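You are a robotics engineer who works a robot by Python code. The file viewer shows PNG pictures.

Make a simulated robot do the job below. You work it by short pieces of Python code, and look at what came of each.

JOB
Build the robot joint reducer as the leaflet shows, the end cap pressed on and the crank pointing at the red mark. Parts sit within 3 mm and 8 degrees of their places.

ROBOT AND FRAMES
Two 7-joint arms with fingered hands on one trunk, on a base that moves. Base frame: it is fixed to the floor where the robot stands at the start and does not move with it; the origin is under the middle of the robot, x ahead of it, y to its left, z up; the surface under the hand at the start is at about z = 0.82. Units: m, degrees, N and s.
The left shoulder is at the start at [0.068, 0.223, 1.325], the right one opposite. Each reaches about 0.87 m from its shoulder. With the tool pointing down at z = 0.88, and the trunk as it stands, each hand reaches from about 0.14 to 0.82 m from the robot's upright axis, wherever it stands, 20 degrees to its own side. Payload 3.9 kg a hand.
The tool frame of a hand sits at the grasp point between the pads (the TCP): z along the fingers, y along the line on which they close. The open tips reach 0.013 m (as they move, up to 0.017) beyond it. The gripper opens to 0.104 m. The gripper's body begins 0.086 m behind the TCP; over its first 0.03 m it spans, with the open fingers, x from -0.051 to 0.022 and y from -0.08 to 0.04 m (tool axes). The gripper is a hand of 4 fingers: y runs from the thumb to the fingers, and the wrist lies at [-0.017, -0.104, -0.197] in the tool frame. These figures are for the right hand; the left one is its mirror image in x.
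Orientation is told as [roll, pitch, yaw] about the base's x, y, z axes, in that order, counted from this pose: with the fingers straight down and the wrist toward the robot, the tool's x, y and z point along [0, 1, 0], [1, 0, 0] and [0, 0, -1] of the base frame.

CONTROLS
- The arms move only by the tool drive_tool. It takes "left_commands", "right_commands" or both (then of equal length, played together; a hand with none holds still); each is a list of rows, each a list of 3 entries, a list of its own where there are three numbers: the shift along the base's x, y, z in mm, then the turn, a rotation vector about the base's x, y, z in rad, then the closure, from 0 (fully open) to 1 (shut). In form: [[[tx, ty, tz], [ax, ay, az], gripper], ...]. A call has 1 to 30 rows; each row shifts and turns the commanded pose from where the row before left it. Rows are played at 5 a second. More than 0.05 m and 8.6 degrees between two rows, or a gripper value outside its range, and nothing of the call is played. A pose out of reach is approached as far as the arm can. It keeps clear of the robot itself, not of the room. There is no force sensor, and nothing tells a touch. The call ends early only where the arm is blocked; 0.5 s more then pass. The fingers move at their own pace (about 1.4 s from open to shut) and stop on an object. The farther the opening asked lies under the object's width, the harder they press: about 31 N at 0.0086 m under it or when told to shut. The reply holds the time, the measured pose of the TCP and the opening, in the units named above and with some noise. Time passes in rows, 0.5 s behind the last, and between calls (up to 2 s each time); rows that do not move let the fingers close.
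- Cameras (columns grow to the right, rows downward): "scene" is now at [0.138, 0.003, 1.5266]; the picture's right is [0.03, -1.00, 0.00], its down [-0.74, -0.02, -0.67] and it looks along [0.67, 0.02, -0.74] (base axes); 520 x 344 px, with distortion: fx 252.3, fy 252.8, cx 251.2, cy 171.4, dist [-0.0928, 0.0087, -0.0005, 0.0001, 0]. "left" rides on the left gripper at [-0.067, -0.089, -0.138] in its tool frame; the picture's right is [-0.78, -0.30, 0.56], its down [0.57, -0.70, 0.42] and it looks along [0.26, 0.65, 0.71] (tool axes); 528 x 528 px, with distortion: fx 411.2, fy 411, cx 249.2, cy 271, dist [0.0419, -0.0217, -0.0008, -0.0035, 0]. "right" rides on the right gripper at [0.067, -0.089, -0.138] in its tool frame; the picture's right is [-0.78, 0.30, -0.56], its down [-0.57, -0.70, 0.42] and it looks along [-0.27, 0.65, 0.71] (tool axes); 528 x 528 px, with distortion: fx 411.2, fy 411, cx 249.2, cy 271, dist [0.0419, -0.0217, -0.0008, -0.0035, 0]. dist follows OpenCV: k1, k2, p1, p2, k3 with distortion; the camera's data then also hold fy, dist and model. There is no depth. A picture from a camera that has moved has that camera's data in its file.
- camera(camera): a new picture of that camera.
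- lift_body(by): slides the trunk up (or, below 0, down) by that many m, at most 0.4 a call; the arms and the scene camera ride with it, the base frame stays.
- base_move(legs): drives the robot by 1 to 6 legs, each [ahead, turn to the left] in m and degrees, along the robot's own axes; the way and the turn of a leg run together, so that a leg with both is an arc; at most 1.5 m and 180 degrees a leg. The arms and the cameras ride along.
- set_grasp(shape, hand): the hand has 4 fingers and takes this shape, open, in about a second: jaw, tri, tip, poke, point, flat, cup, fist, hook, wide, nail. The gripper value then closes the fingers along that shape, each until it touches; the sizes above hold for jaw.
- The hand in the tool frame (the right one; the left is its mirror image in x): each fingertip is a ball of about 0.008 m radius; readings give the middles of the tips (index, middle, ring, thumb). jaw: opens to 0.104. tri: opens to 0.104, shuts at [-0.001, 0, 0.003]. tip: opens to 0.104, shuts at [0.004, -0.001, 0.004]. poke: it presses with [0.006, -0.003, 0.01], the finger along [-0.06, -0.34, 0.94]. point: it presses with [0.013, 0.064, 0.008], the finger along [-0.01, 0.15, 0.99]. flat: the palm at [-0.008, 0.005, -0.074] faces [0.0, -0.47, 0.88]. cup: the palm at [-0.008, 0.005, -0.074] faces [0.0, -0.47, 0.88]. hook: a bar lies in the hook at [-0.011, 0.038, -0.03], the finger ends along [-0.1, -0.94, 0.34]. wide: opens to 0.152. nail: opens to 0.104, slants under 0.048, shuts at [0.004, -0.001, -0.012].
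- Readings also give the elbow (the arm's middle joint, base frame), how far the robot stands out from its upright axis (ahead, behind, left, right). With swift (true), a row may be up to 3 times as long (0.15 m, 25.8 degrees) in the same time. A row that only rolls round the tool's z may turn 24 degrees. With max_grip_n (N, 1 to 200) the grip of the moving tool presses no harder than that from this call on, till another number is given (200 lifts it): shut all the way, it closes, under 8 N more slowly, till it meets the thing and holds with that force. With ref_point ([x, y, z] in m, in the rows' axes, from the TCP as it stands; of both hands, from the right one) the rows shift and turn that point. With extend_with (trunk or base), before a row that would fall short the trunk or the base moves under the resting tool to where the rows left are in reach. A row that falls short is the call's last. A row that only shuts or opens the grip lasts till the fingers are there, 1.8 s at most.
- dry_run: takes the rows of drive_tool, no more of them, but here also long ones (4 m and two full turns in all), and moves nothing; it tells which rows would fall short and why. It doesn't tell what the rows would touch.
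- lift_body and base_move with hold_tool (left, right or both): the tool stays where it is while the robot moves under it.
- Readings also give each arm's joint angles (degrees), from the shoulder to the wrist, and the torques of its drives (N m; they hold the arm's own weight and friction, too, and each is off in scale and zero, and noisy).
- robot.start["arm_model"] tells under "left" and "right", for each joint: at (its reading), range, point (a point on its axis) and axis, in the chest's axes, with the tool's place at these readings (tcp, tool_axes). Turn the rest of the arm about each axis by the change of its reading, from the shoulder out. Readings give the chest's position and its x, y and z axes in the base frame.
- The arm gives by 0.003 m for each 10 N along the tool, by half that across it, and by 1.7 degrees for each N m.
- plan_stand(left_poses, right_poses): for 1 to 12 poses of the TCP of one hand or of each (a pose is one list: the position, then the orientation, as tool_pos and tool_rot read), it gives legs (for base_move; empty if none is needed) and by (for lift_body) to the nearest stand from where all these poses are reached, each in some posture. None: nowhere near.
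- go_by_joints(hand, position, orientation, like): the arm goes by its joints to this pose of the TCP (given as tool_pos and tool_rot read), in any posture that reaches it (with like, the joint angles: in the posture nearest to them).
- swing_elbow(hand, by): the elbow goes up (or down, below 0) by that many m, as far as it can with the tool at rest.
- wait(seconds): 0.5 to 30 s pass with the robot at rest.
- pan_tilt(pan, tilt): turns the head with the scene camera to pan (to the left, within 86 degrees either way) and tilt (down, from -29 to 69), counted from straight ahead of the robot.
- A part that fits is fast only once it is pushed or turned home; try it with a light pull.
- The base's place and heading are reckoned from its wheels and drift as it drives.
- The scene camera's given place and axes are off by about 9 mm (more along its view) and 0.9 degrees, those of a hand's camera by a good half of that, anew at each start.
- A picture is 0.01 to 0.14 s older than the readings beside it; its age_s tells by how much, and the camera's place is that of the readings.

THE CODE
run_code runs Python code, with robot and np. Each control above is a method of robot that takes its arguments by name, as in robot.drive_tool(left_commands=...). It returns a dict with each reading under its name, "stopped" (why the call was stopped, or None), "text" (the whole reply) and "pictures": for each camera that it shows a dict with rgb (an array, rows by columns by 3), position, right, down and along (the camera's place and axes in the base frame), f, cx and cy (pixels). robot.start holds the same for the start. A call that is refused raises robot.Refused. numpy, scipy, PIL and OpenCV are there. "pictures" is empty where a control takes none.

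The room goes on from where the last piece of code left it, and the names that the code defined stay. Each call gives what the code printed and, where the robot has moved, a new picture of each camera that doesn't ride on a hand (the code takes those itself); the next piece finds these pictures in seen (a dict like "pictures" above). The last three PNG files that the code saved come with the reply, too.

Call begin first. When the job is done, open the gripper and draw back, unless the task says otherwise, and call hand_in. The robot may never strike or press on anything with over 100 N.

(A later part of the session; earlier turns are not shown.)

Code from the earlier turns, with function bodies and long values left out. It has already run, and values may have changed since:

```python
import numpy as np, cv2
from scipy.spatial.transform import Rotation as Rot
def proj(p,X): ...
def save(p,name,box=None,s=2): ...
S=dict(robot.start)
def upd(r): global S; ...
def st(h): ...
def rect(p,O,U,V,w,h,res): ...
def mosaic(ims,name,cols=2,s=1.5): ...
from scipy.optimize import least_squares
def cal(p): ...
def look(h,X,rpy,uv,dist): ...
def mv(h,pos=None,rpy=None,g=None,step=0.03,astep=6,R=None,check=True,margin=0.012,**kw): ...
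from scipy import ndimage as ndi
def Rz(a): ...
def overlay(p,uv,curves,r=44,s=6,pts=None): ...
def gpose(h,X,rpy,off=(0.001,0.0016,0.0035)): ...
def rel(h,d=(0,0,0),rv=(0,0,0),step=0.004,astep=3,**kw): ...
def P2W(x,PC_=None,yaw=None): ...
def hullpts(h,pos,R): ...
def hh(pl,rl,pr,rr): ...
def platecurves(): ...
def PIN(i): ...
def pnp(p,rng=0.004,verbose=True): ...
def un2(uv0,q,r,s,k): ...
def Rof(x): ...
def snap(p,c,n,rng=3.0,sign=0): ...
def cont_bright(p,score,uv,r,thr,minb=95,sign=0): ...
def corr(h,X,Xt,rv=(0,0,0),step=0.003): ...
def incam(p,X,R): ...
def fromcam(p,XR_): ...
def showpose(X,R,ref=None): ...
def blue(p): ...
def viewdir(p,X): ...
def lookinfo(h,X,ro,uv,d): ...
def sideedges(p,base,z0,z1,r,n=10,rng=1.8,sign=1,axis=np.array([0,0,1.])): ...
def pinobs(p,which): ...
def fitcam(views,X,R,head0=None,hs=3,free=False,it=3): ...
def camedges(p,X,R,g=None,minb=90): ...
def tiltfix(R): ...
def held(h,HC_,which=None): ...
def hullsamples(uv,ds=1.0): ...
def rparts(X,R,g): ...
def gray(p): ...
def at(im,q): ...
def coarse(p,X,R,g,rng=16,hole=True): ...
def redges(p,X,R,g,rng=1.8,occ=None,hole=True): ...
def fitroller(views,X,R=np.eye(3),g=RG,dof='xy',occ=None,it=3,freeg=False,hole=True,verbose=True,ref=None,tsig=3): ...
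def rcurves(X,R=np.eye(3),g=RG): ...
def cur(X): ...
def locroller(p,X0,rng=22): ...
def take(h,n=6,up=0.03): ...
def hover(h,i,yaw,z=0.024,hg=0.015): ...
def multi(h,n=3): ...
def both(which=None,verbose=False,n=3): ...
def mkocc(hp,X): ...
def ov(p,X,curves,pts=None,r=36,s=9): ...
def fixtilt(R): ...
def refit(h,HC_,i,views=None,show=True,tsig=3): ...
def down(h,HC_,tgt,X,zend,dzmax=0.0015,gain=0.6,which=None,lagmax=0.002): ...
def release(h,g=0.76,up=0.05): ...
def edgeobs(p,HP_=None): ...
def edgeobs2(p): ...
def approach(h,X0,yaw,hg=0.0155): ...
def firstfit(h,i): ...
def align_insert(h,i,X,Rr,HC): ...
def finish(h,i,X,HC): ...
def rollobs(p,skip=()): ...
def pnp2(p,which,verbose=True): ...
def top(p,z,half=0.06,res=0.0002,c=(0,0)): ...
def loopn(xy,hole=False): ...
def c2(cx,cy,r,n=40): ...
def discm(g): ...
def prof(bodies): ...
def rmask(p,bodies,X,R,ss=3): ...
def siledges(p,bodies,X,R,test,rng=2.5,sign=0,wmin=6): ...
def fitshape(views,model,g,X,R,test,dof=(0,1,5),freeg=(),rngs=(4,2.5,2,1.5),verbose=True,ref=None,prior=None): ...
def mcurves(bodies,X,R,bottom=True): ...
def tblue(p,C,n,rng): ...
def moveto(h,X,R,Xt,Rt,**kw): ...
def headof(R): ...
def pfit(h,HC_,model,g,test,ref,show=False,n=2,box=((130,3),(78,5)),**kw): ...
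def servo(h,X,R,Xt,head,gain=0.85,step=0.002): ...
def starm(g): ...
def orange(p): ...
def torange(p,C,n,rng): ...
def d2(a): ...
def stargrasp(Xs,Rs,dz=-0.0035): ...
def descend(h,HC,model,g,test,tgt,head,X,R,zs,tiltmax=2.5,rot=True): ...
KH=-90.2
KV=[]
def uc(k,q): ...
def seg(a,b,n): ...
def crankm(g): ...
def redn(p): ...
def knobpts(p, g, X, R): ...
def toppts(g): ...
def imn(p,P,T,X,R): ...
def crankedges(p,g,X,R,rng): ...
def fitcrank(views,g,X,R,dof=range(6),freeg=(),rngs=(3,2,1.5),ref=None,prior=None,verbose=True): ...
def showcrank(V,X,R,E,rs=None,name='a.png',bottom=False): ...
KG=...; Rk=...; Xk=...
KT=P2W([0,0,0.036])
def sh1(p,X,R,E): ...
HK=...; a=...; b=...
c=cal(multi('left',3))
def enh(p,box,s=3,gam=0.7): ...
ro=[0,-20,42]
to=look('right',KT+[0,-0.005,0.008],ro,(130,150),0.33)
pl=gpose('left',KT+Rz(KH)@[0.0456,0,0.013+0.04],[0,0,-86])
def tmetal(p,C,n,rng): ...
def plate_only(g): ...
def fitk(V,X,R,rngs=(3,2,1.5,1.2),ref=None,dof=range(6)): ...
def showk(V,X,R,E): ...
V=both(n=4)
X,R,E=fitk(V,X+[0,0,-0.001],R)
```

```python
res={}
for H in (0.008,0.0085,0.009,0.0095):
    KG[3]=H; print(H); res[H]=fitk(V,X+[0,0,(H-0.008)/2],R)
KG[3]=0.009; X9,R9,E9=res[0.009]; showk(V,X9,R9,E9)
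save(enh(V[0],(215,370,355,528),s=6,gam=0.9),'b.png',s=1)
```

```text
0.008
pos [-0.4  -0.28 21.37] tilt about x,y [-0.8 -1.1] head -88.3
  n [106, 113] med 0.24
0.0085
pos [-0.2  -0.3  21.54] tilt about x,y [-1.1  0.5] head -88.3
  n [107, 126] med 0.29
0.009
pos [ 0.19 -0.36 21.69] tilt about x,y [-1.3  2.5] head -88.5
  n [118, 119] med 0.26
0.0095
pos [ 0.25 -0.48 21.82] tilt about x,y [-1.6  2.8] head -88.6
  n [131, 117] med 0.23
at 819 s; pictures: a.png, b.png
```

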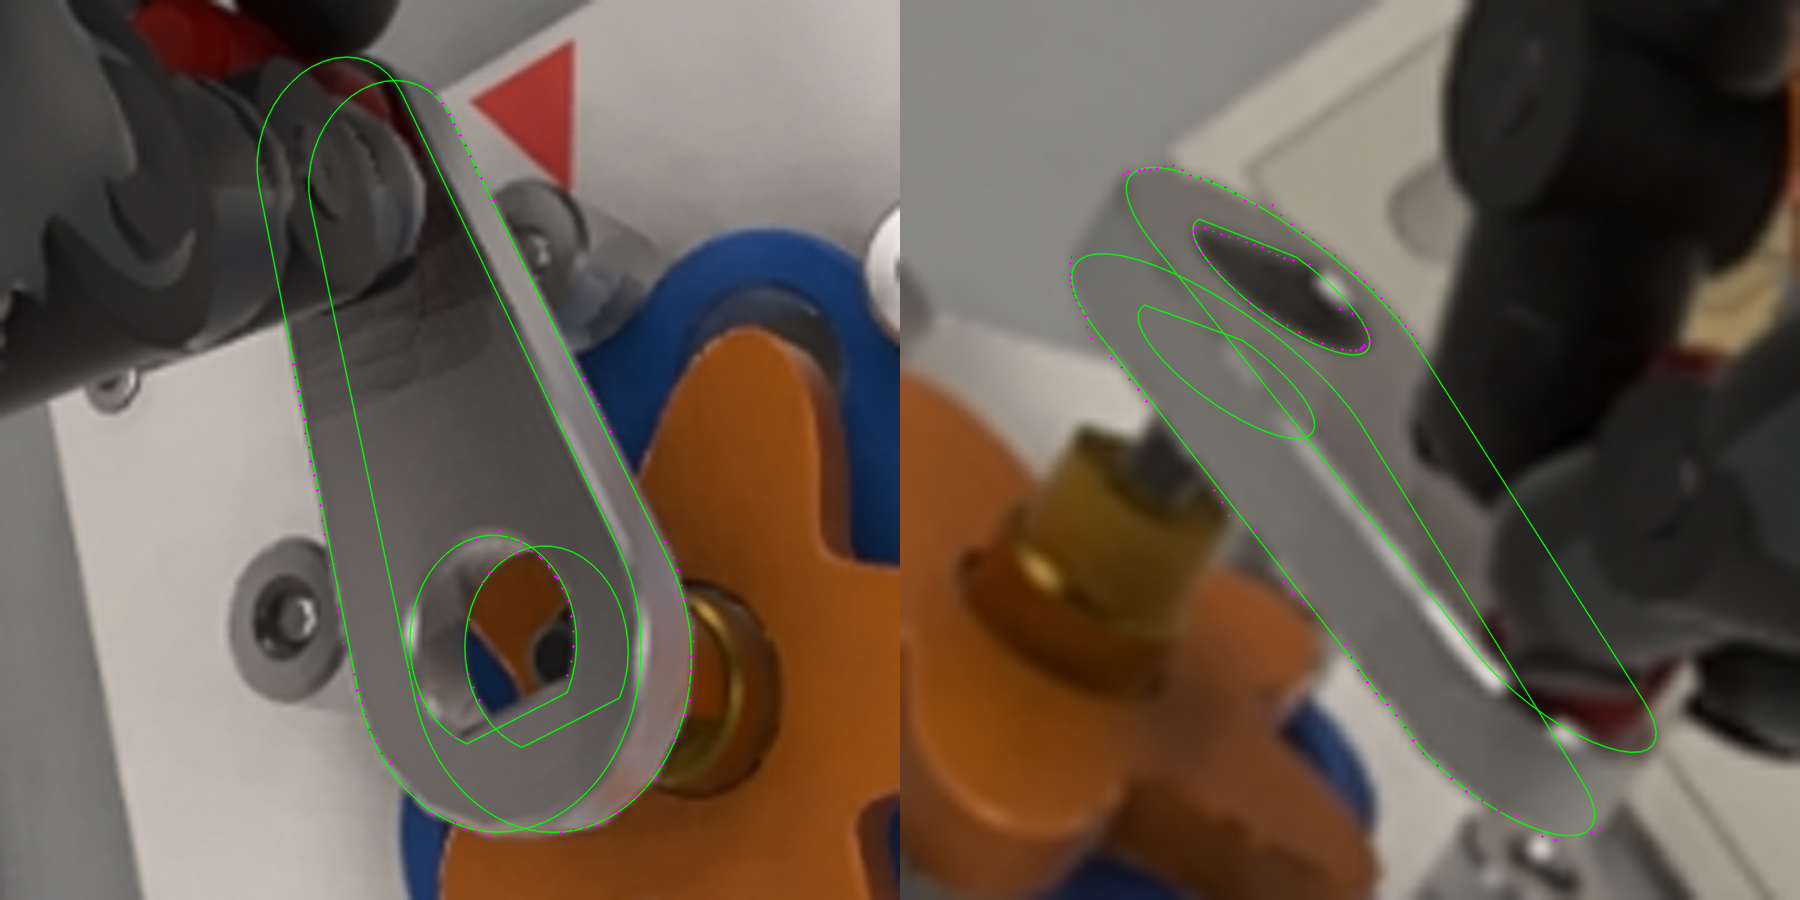

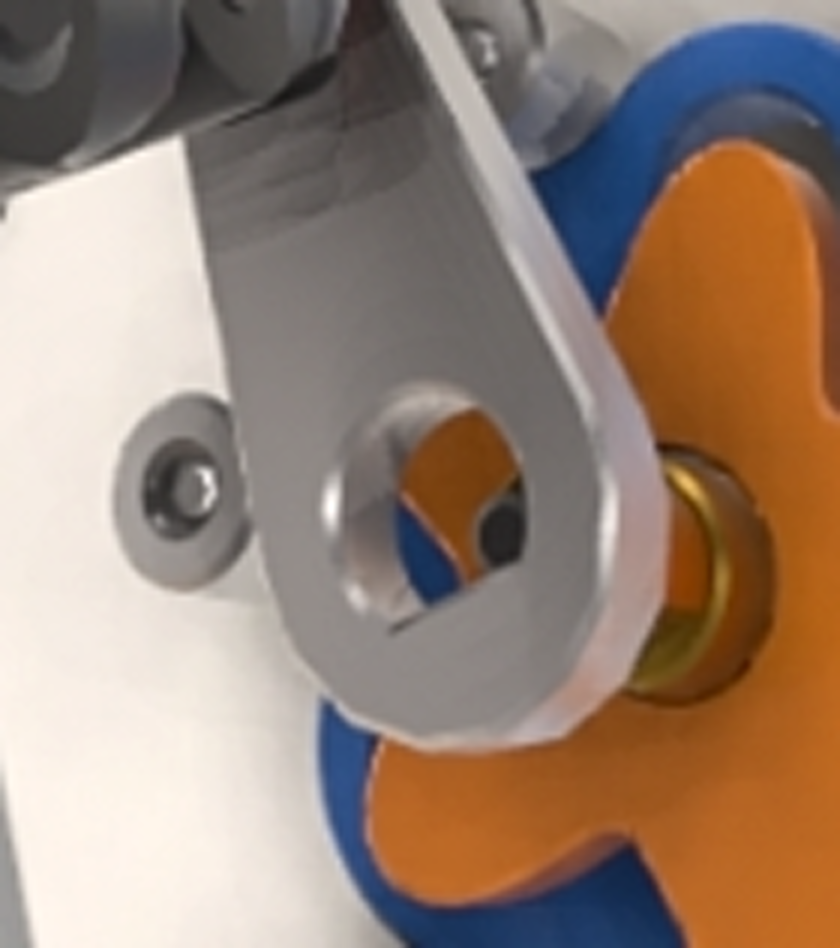

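```python
def hubview(p,X,R,z=0):
    U=R@[0,-1,0]; W=R@[-1,0,0]; a=rect(p,X+R@[0,0,z]-0.018*U-0.018*W,U,W,0.036,0.036,0.00006).copy()
    lo,hi=np.percentile(a,[1,99.5]); a=(np.clip((a-lo)/(hi-lo),0,1)*255).astype('u1')
    for r in (0.007,0.014): cv2.circle(a,(300,300),int(r/0.00006),(0,255,0),1,cv2.LINE_AA)
    cv2.line(a,(200,383),(400,383),(0,255,0),1); return a
mosaic([hubview(p,Xk,Rk) for p in KV]+[hubview(V[0],X9,R9),hubview(V[0],X9,R9,-0.009),hubview(V[1],X9,R9)],'a.png',cols=3,s=1)
```

```text
at 819 s; pictures: a.png
```

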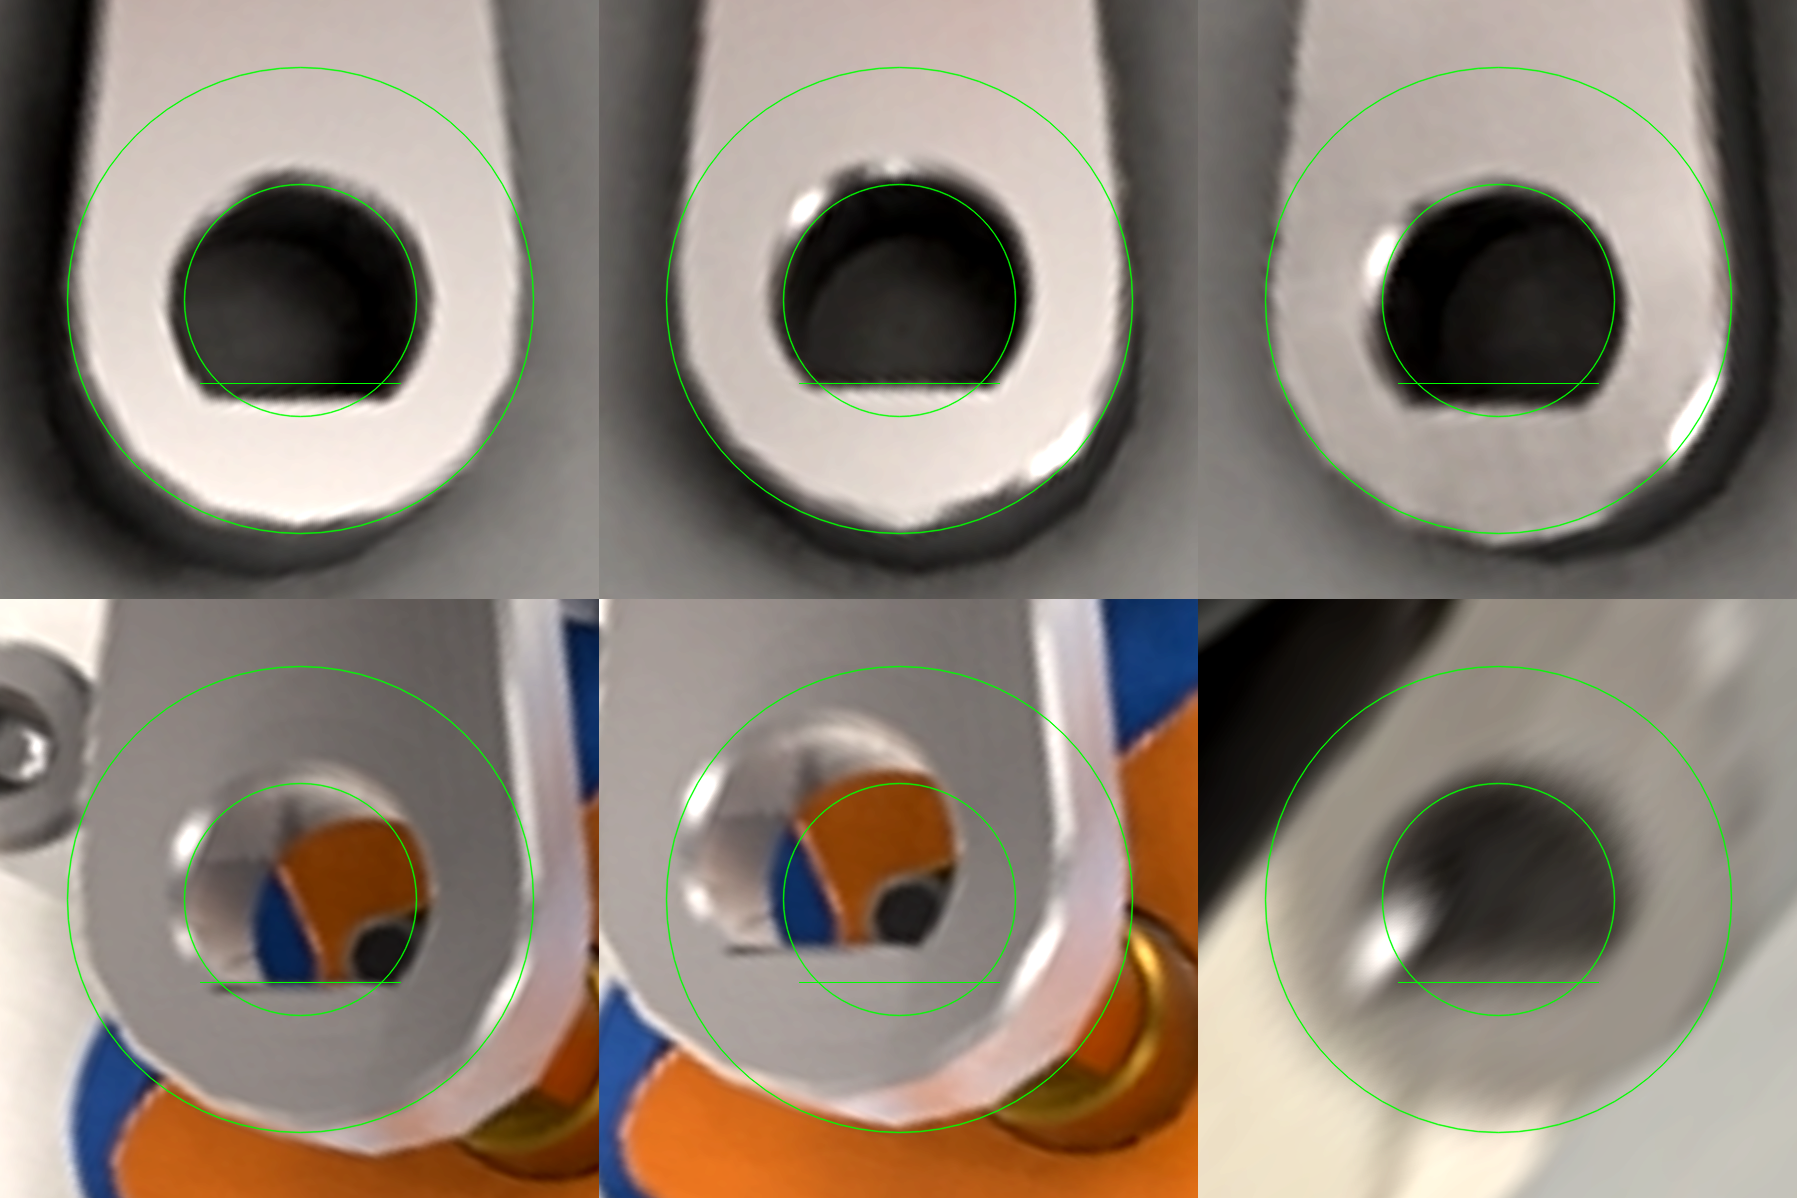

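```python
KG[3]=0.009; KG[4]=0.0076; KG[5]=0.0056; KT=P2W([0,0,0.037])
X,R=X9,R9; HK=incam(V[0],X,R)
corr('left',X,KT+[0,0.0003,0.017],(1.2,-1.6,KH-headof(R)),step=0.002)
def kstep():
    global X,R,HK,V,E
    V=both(n=4); X,R=fromcam(V[0],HK); print('pred',((X-KT)*1000).round(1),end=' '); X,R,E=fitk(V,X,R,rngs=(2,1.5,1.2)); showk(V,X,R,E)
kstep(); st('left')
mosaic([hubview(V[0],X,R),hubview(V[1],X,R)],'b.png',s=1)
```

```text
pred [ 0.5 -1.1 17. ] pos [ 0.47 -1.08 17.16] tilt about x,y [-0.3  1.1] head -90.3
  n [124, 125] med 0.21
left [ 0.402  -0.0279  0.9073] [1.4, 0.9, -87.7] w 0.003 q [16.0, 24.8, -50.4, 114.8, 44.3, -70.3, -28.6] t 820.1
at 820 s; pictures: scene, a.png, b.png
```

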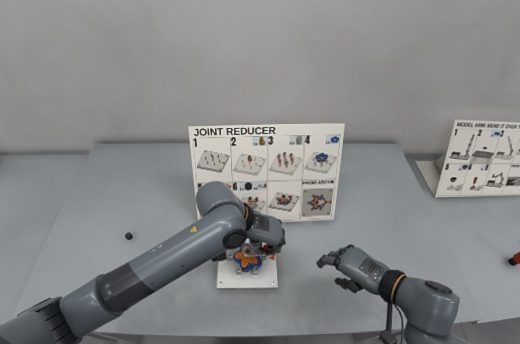

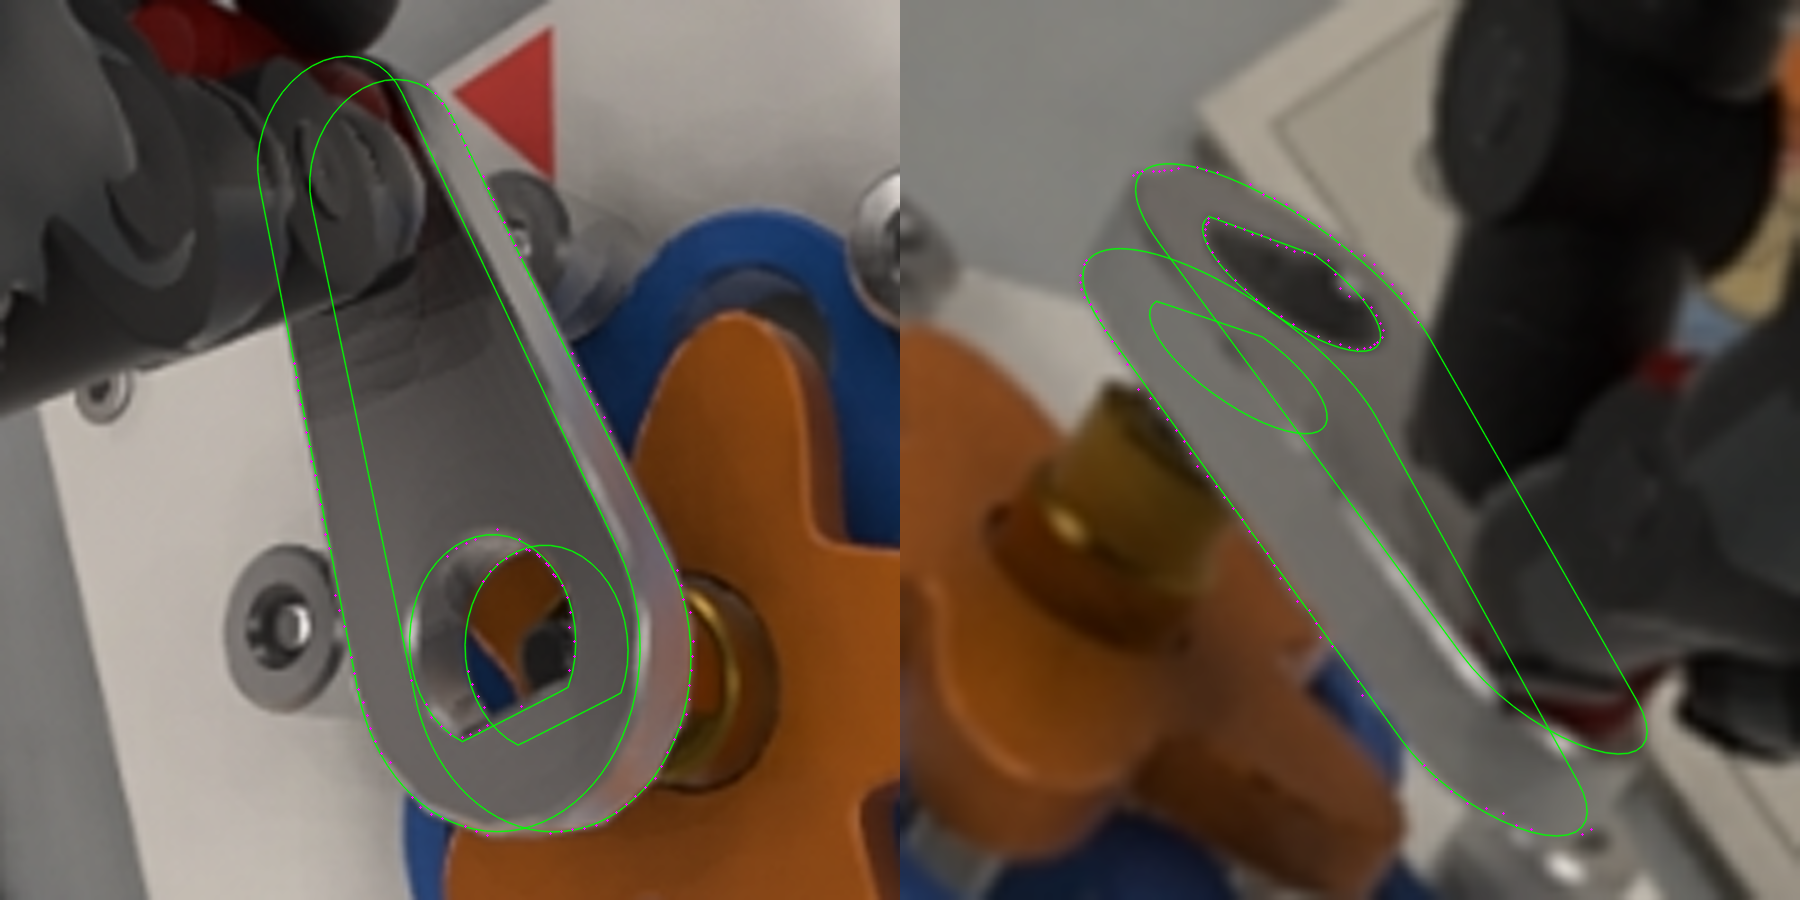

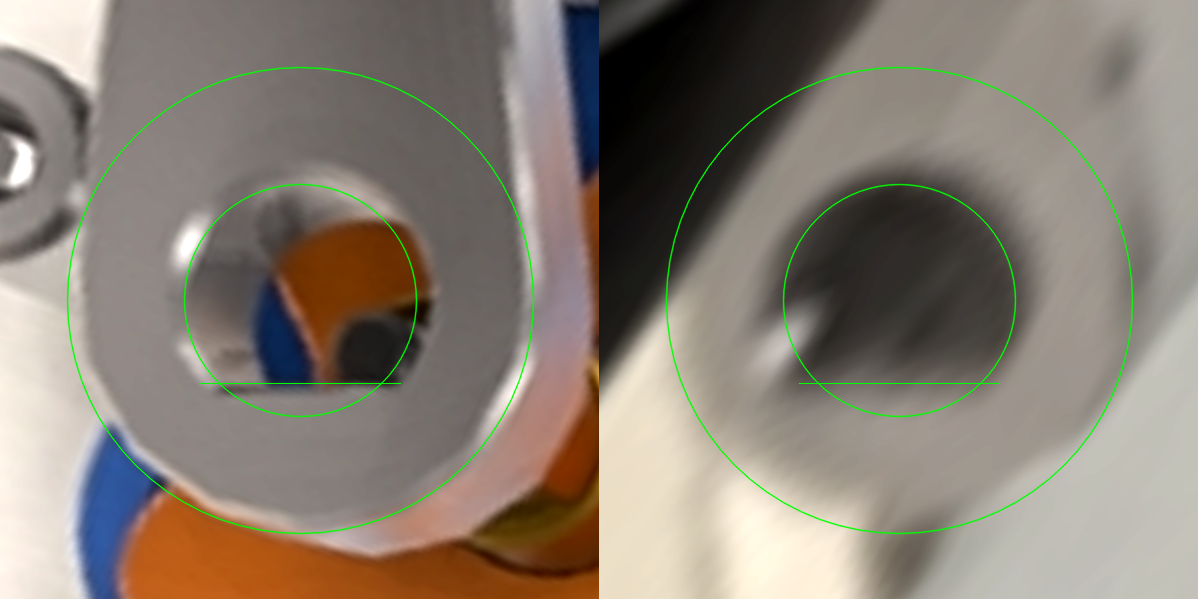

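```python
KB=np.array([0.00015,0.00025,0])
for z in (0.013,0.0105):
    e=X-KT-KB; rel('left',(-0.8*e[0],-0.8*e[1],z-e[2]),step=0.002); kstep()
st('left')
```

```text
pred [ 1.   1.1 13.4] pos [ 1.11  0.94 13.3 ] tilt about x,y [-0.1  1. ] head -90.4
  n [114, 127] med 0.21
pred [-0.4  0.4 10.7] pos [-0.32  0.43 10.57] tilt about x,y [-0.2  0.5] head -90.6
  n [104, 122] med 0.21
left [ 0.4007 -0.0274  0.9019] [1.4, 0.9, -87.7] w 0.003 q [15.6, 25.0, -50.6, 114.2, 44.2, -69.5, -29.2] t 822.9
at 823 s; pictures: scene, a.png
```

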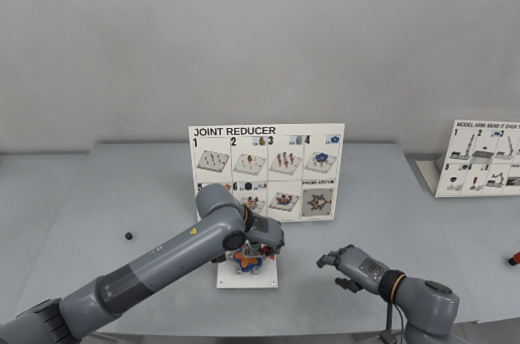

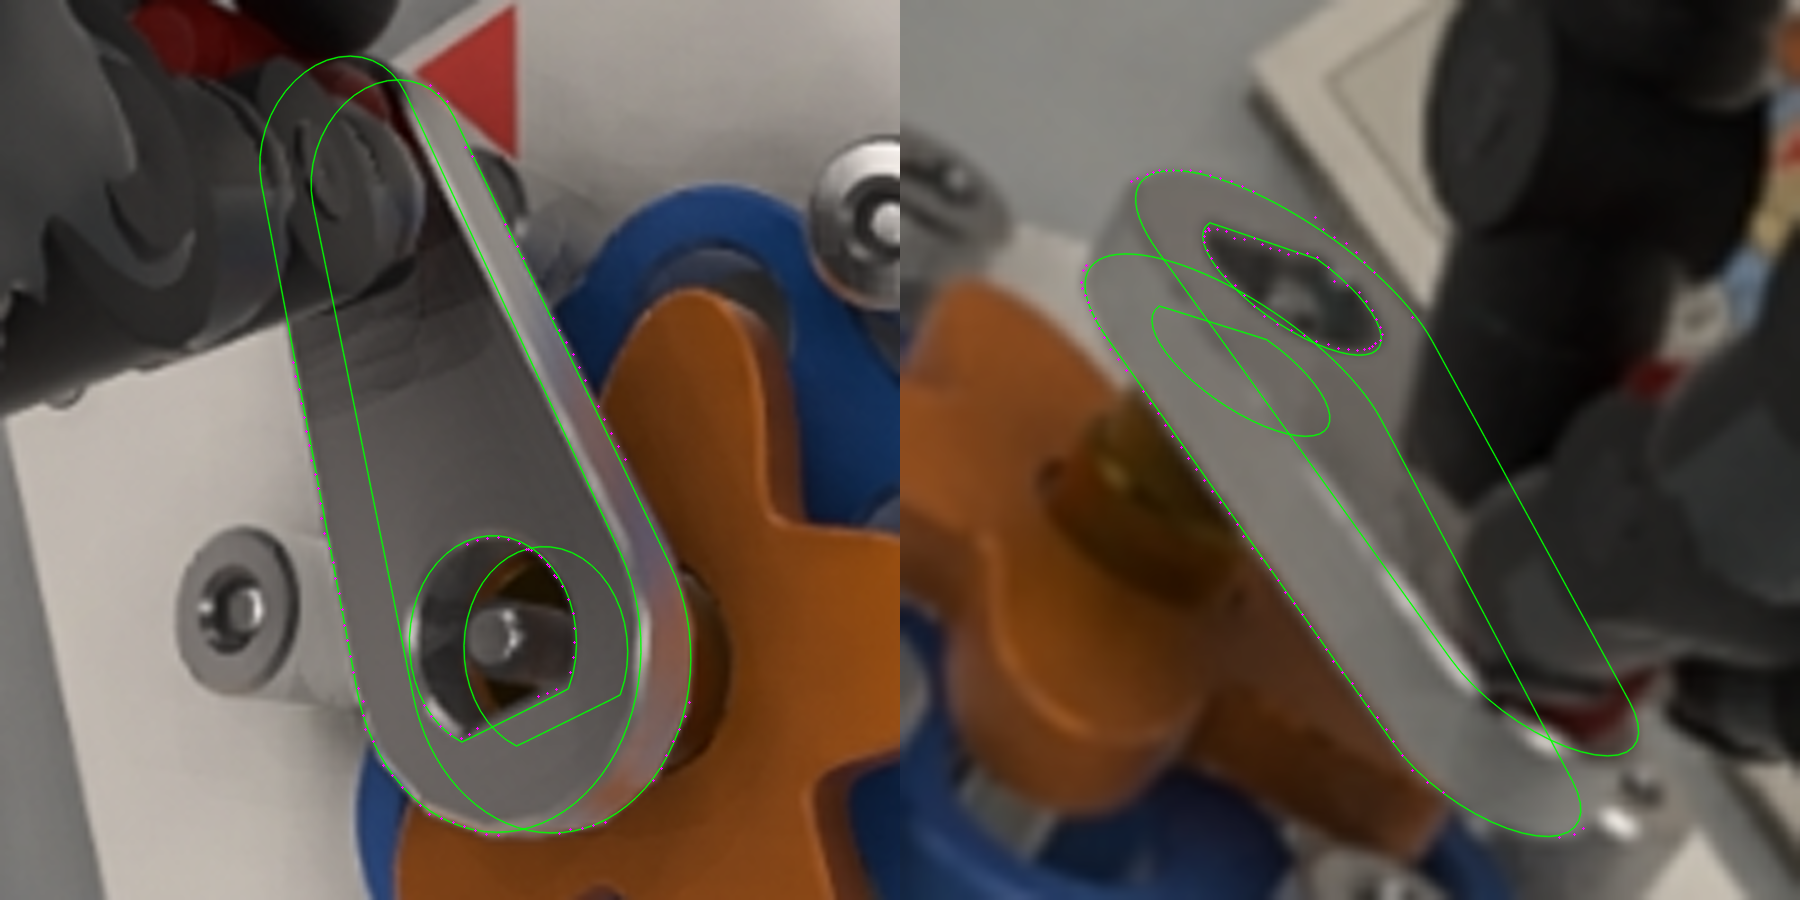

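```python
def showhub(V,X,R):
    cs=[np.c_[xy,np.full(len(xy),z)]@R.T+X for xy,n in crankm(KG)[0][0][1:] for z in(-0.0002,)]
    cs+=[P2W(np.c_[c2(0,0,r),np.full(40,z)]) for r,z in((0.002,0.045),(0.003,0.044),(0.003,0.037))]
    mosaic([ov(p,X,cs,r=r,s=s) for p,(r,s) in zip(V,[(36,12),(24,18)])]+[ov(p,X,[],r=r,s=s) for p,(r,s) in zip(V,[(36,12),(24,18)])],'b.png',s=0.9)
showhub(V,X,R)
```

```text
at 823 s; pictures: b.png
```

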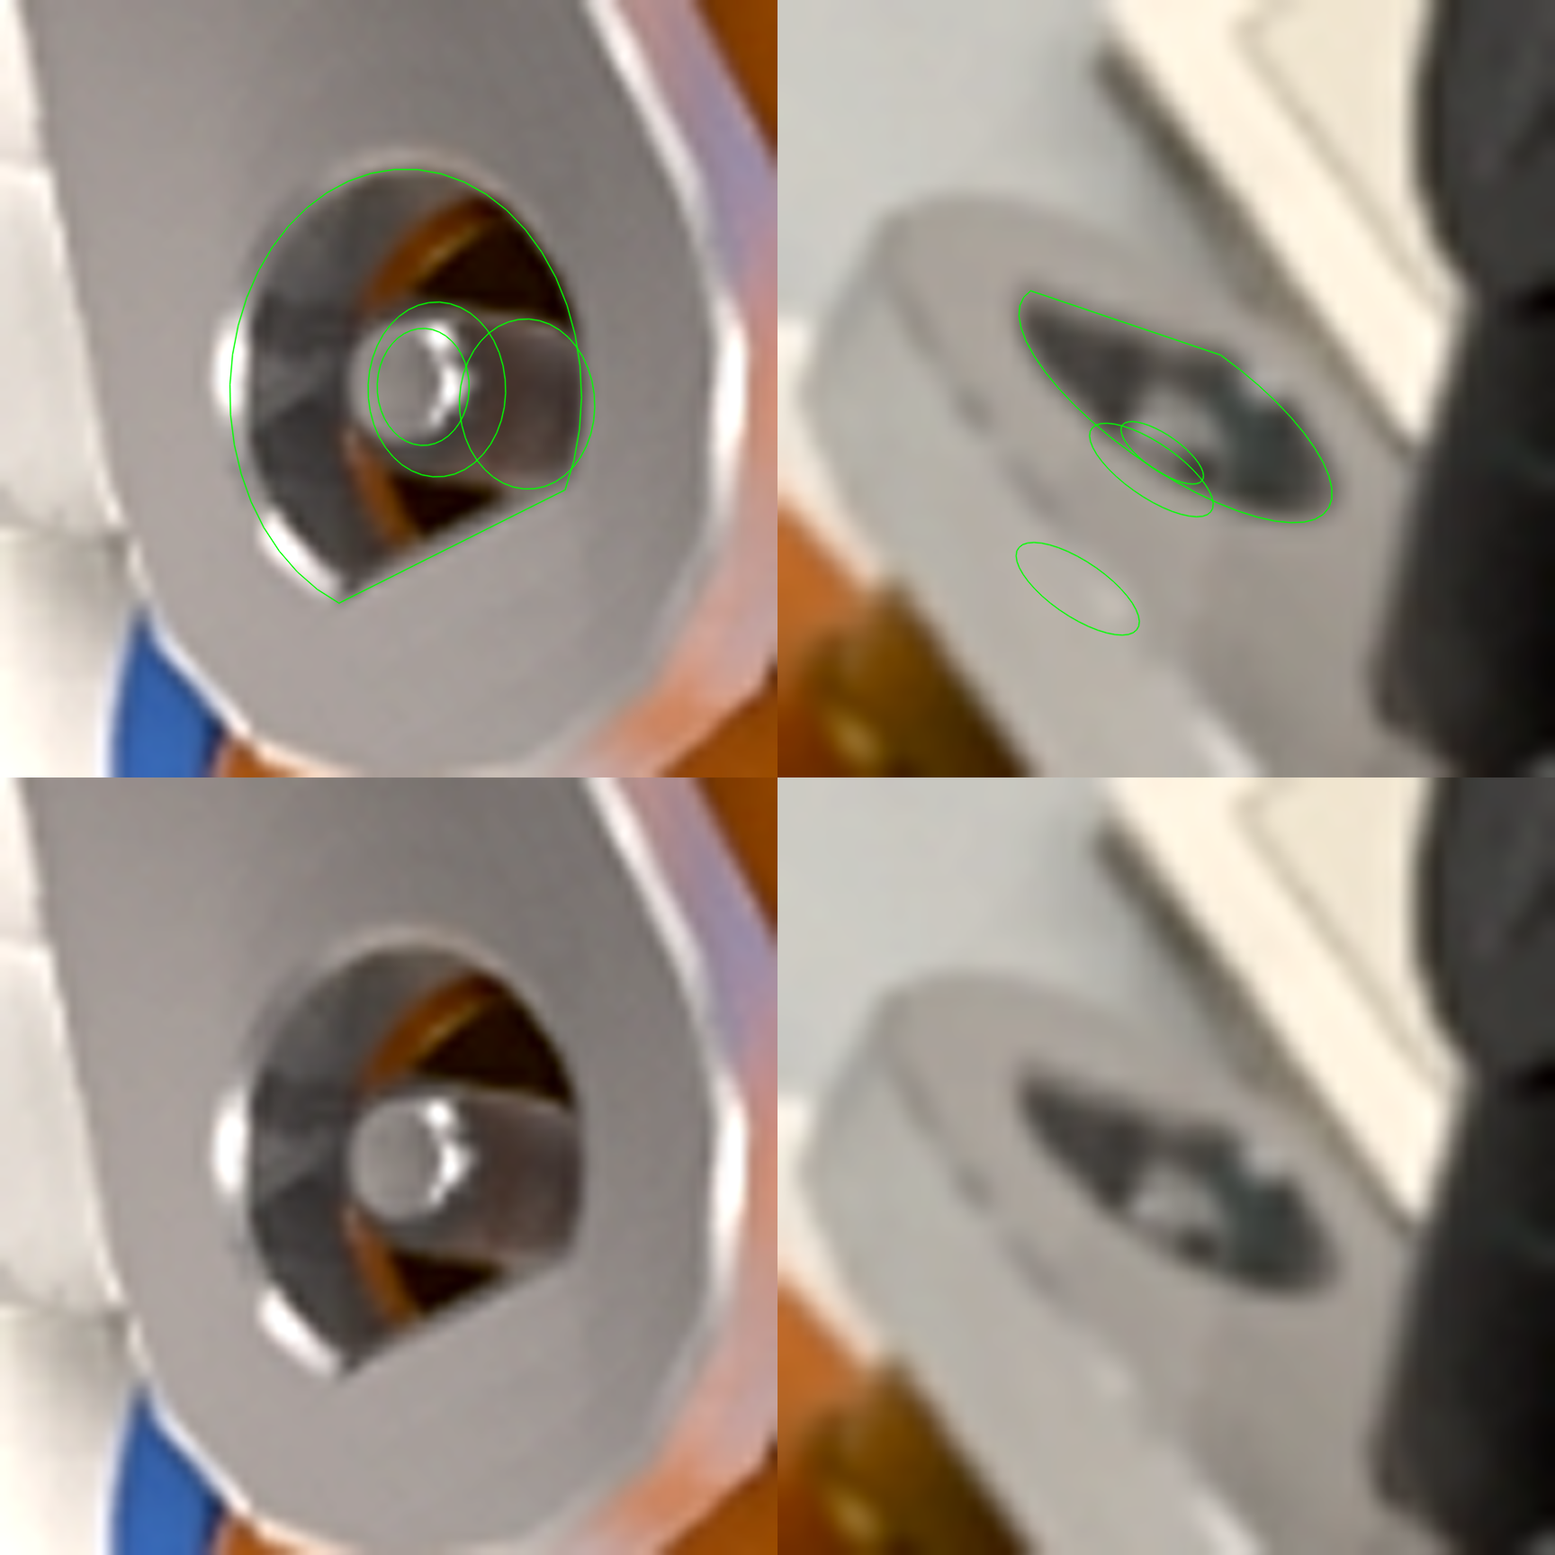

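```python
for z in (0.009,0.0075,0.006,0.0045):
    e=X-KT-KB; rel('left',(-0.45*e[0],-0.45*e[1],max(z-e[2],-0.002)),step=0.002); kstep()
    if X[2]-KT[2]-z>0.0013 or np.abs(tiltfix(R)).max()>2.5: print('halt'); break
st('left'); showhub(V,X,R)
```

```text
pred [-0.1  0.2  9.1] pos [-0.08  0.16  9.18] tilt about x,y [-0.4  0.5] head -90.8
  n [109, 119] med 0.19
pred [-0.1  0.2  6.8] pos [-0.03  0.33  7.15] tilt about x,y [-0.3  0.3] head -90.9
  n [106, 118] med 0.18
pred [-0.7  0.1  5.4] pos [-0.22  0.06  6.44] tilt about x,y [0.8 0.1] head -90.9
  n [111, 114] med 0.21
pred [-0.3  0.2  3.9] pos [0.1  0.3  4.27] tilt about x,y [0.4 0.3] head -90.8
  n [106, 123] med 0.19
left [ 0.4004 -0.0284  0.8945] [1.4, 0.9, -87.7] w 0.003 q [15.4, 24.9, -51.0, 113.3, 44.0, -68.6, -29.7] t 827.0
at 827 s; pictures: scene, a.png, b.png
```

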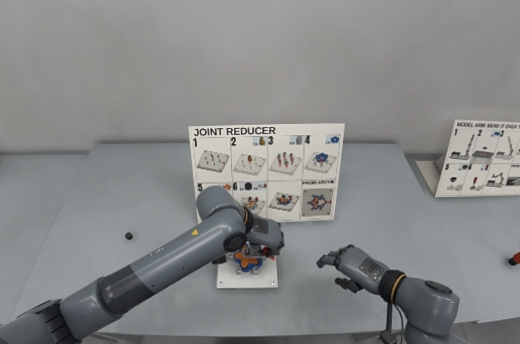

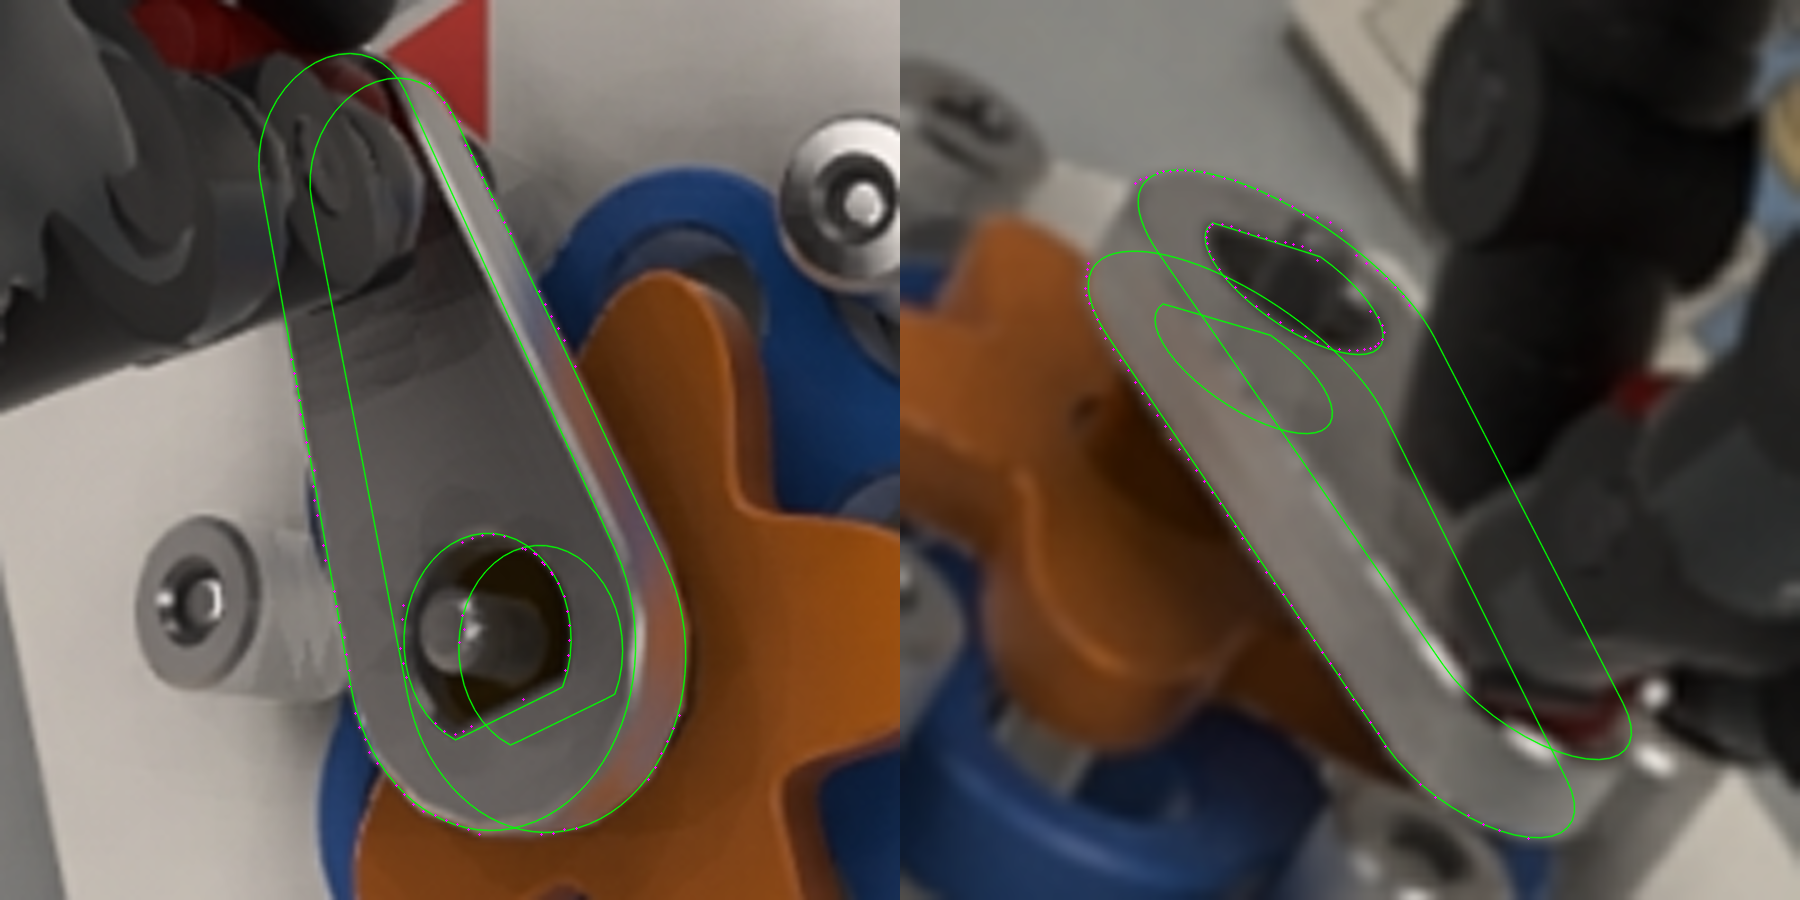

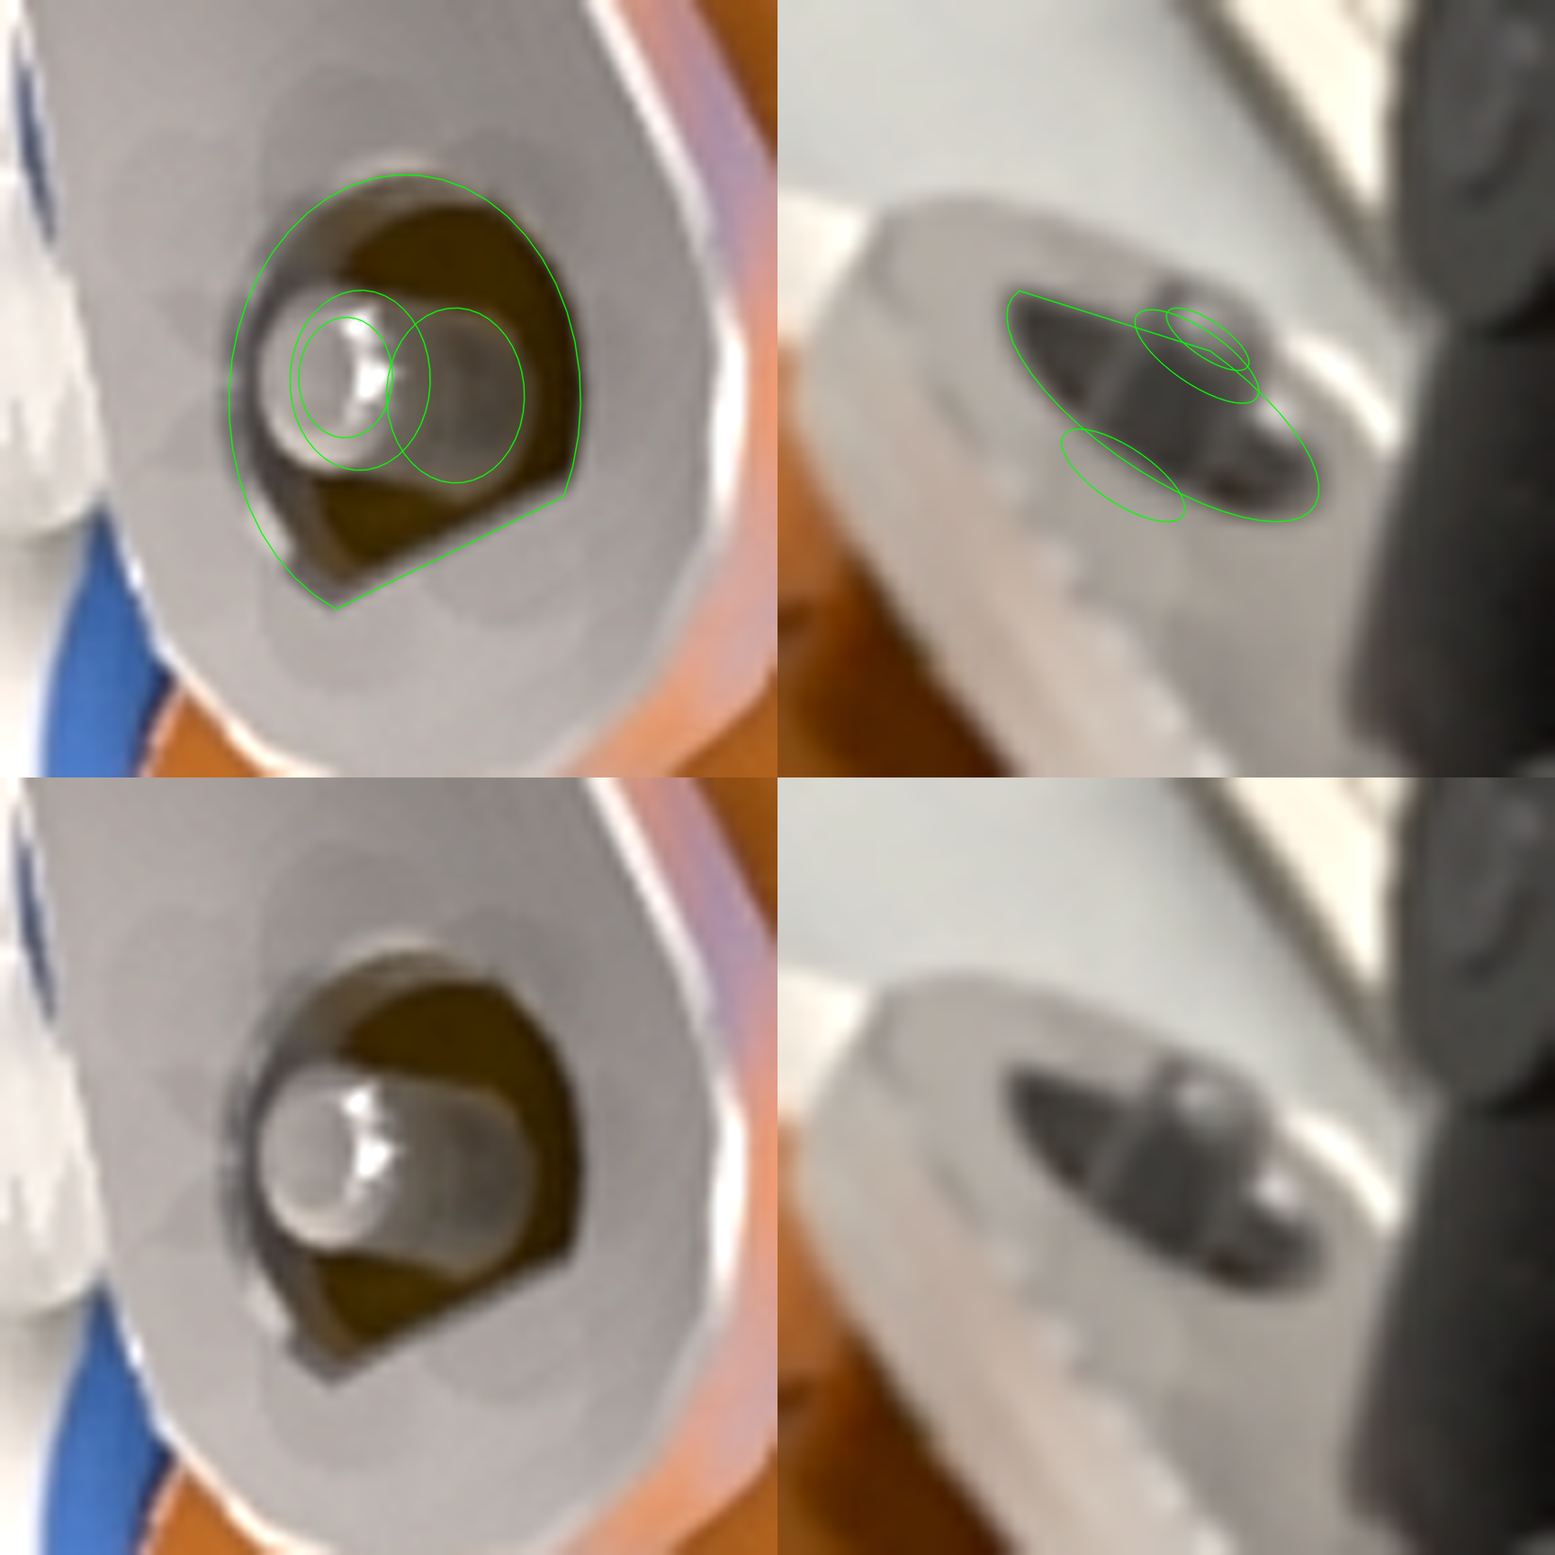

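```python
for z in (0.0028,0.0013,0.0):
    e=X-KT-KB; z0=X[2]; rel('left',(-0.3*e[0],-0.3*e[1],max(z-e[2],-0.0016)),step=0.002); kstep()
    if X[2]-KT[2]-z>0.0013 or np.abs(tiltfix(R)).max()>2.5: print('halt'); break
st('left'); showhub(V,X,R)
```

```text
pred [-0.2  0.1  2.8] pos [0.23 0.11 3.29] tilt about x,y [ 0.8 -0.4] head -90.8
  n [109, 115] med 0.23
pred [0.  0.2 0.5] pos [0.15 0.17 1.22] tilt about x,y [ 0.5 -2.1] head -90.8
  n [108, 107] med 0.2
pred [-0.   0.2 -0.8] pos [ 0.25  0.17 -0.13] tilt about x,y [ 0.4 -1.3] head -90.9
  n [112, 105] med 0.18
left [ 0.4017 -0.028   0.8887] [1.4, 0.9, -87.7] w 0.003 q [15.3, 24.8, -51.2, 112.6, 43.9, -68.0, -30.1] t 830.0
at 830 s; pictures: scene, a.png, b.png
```

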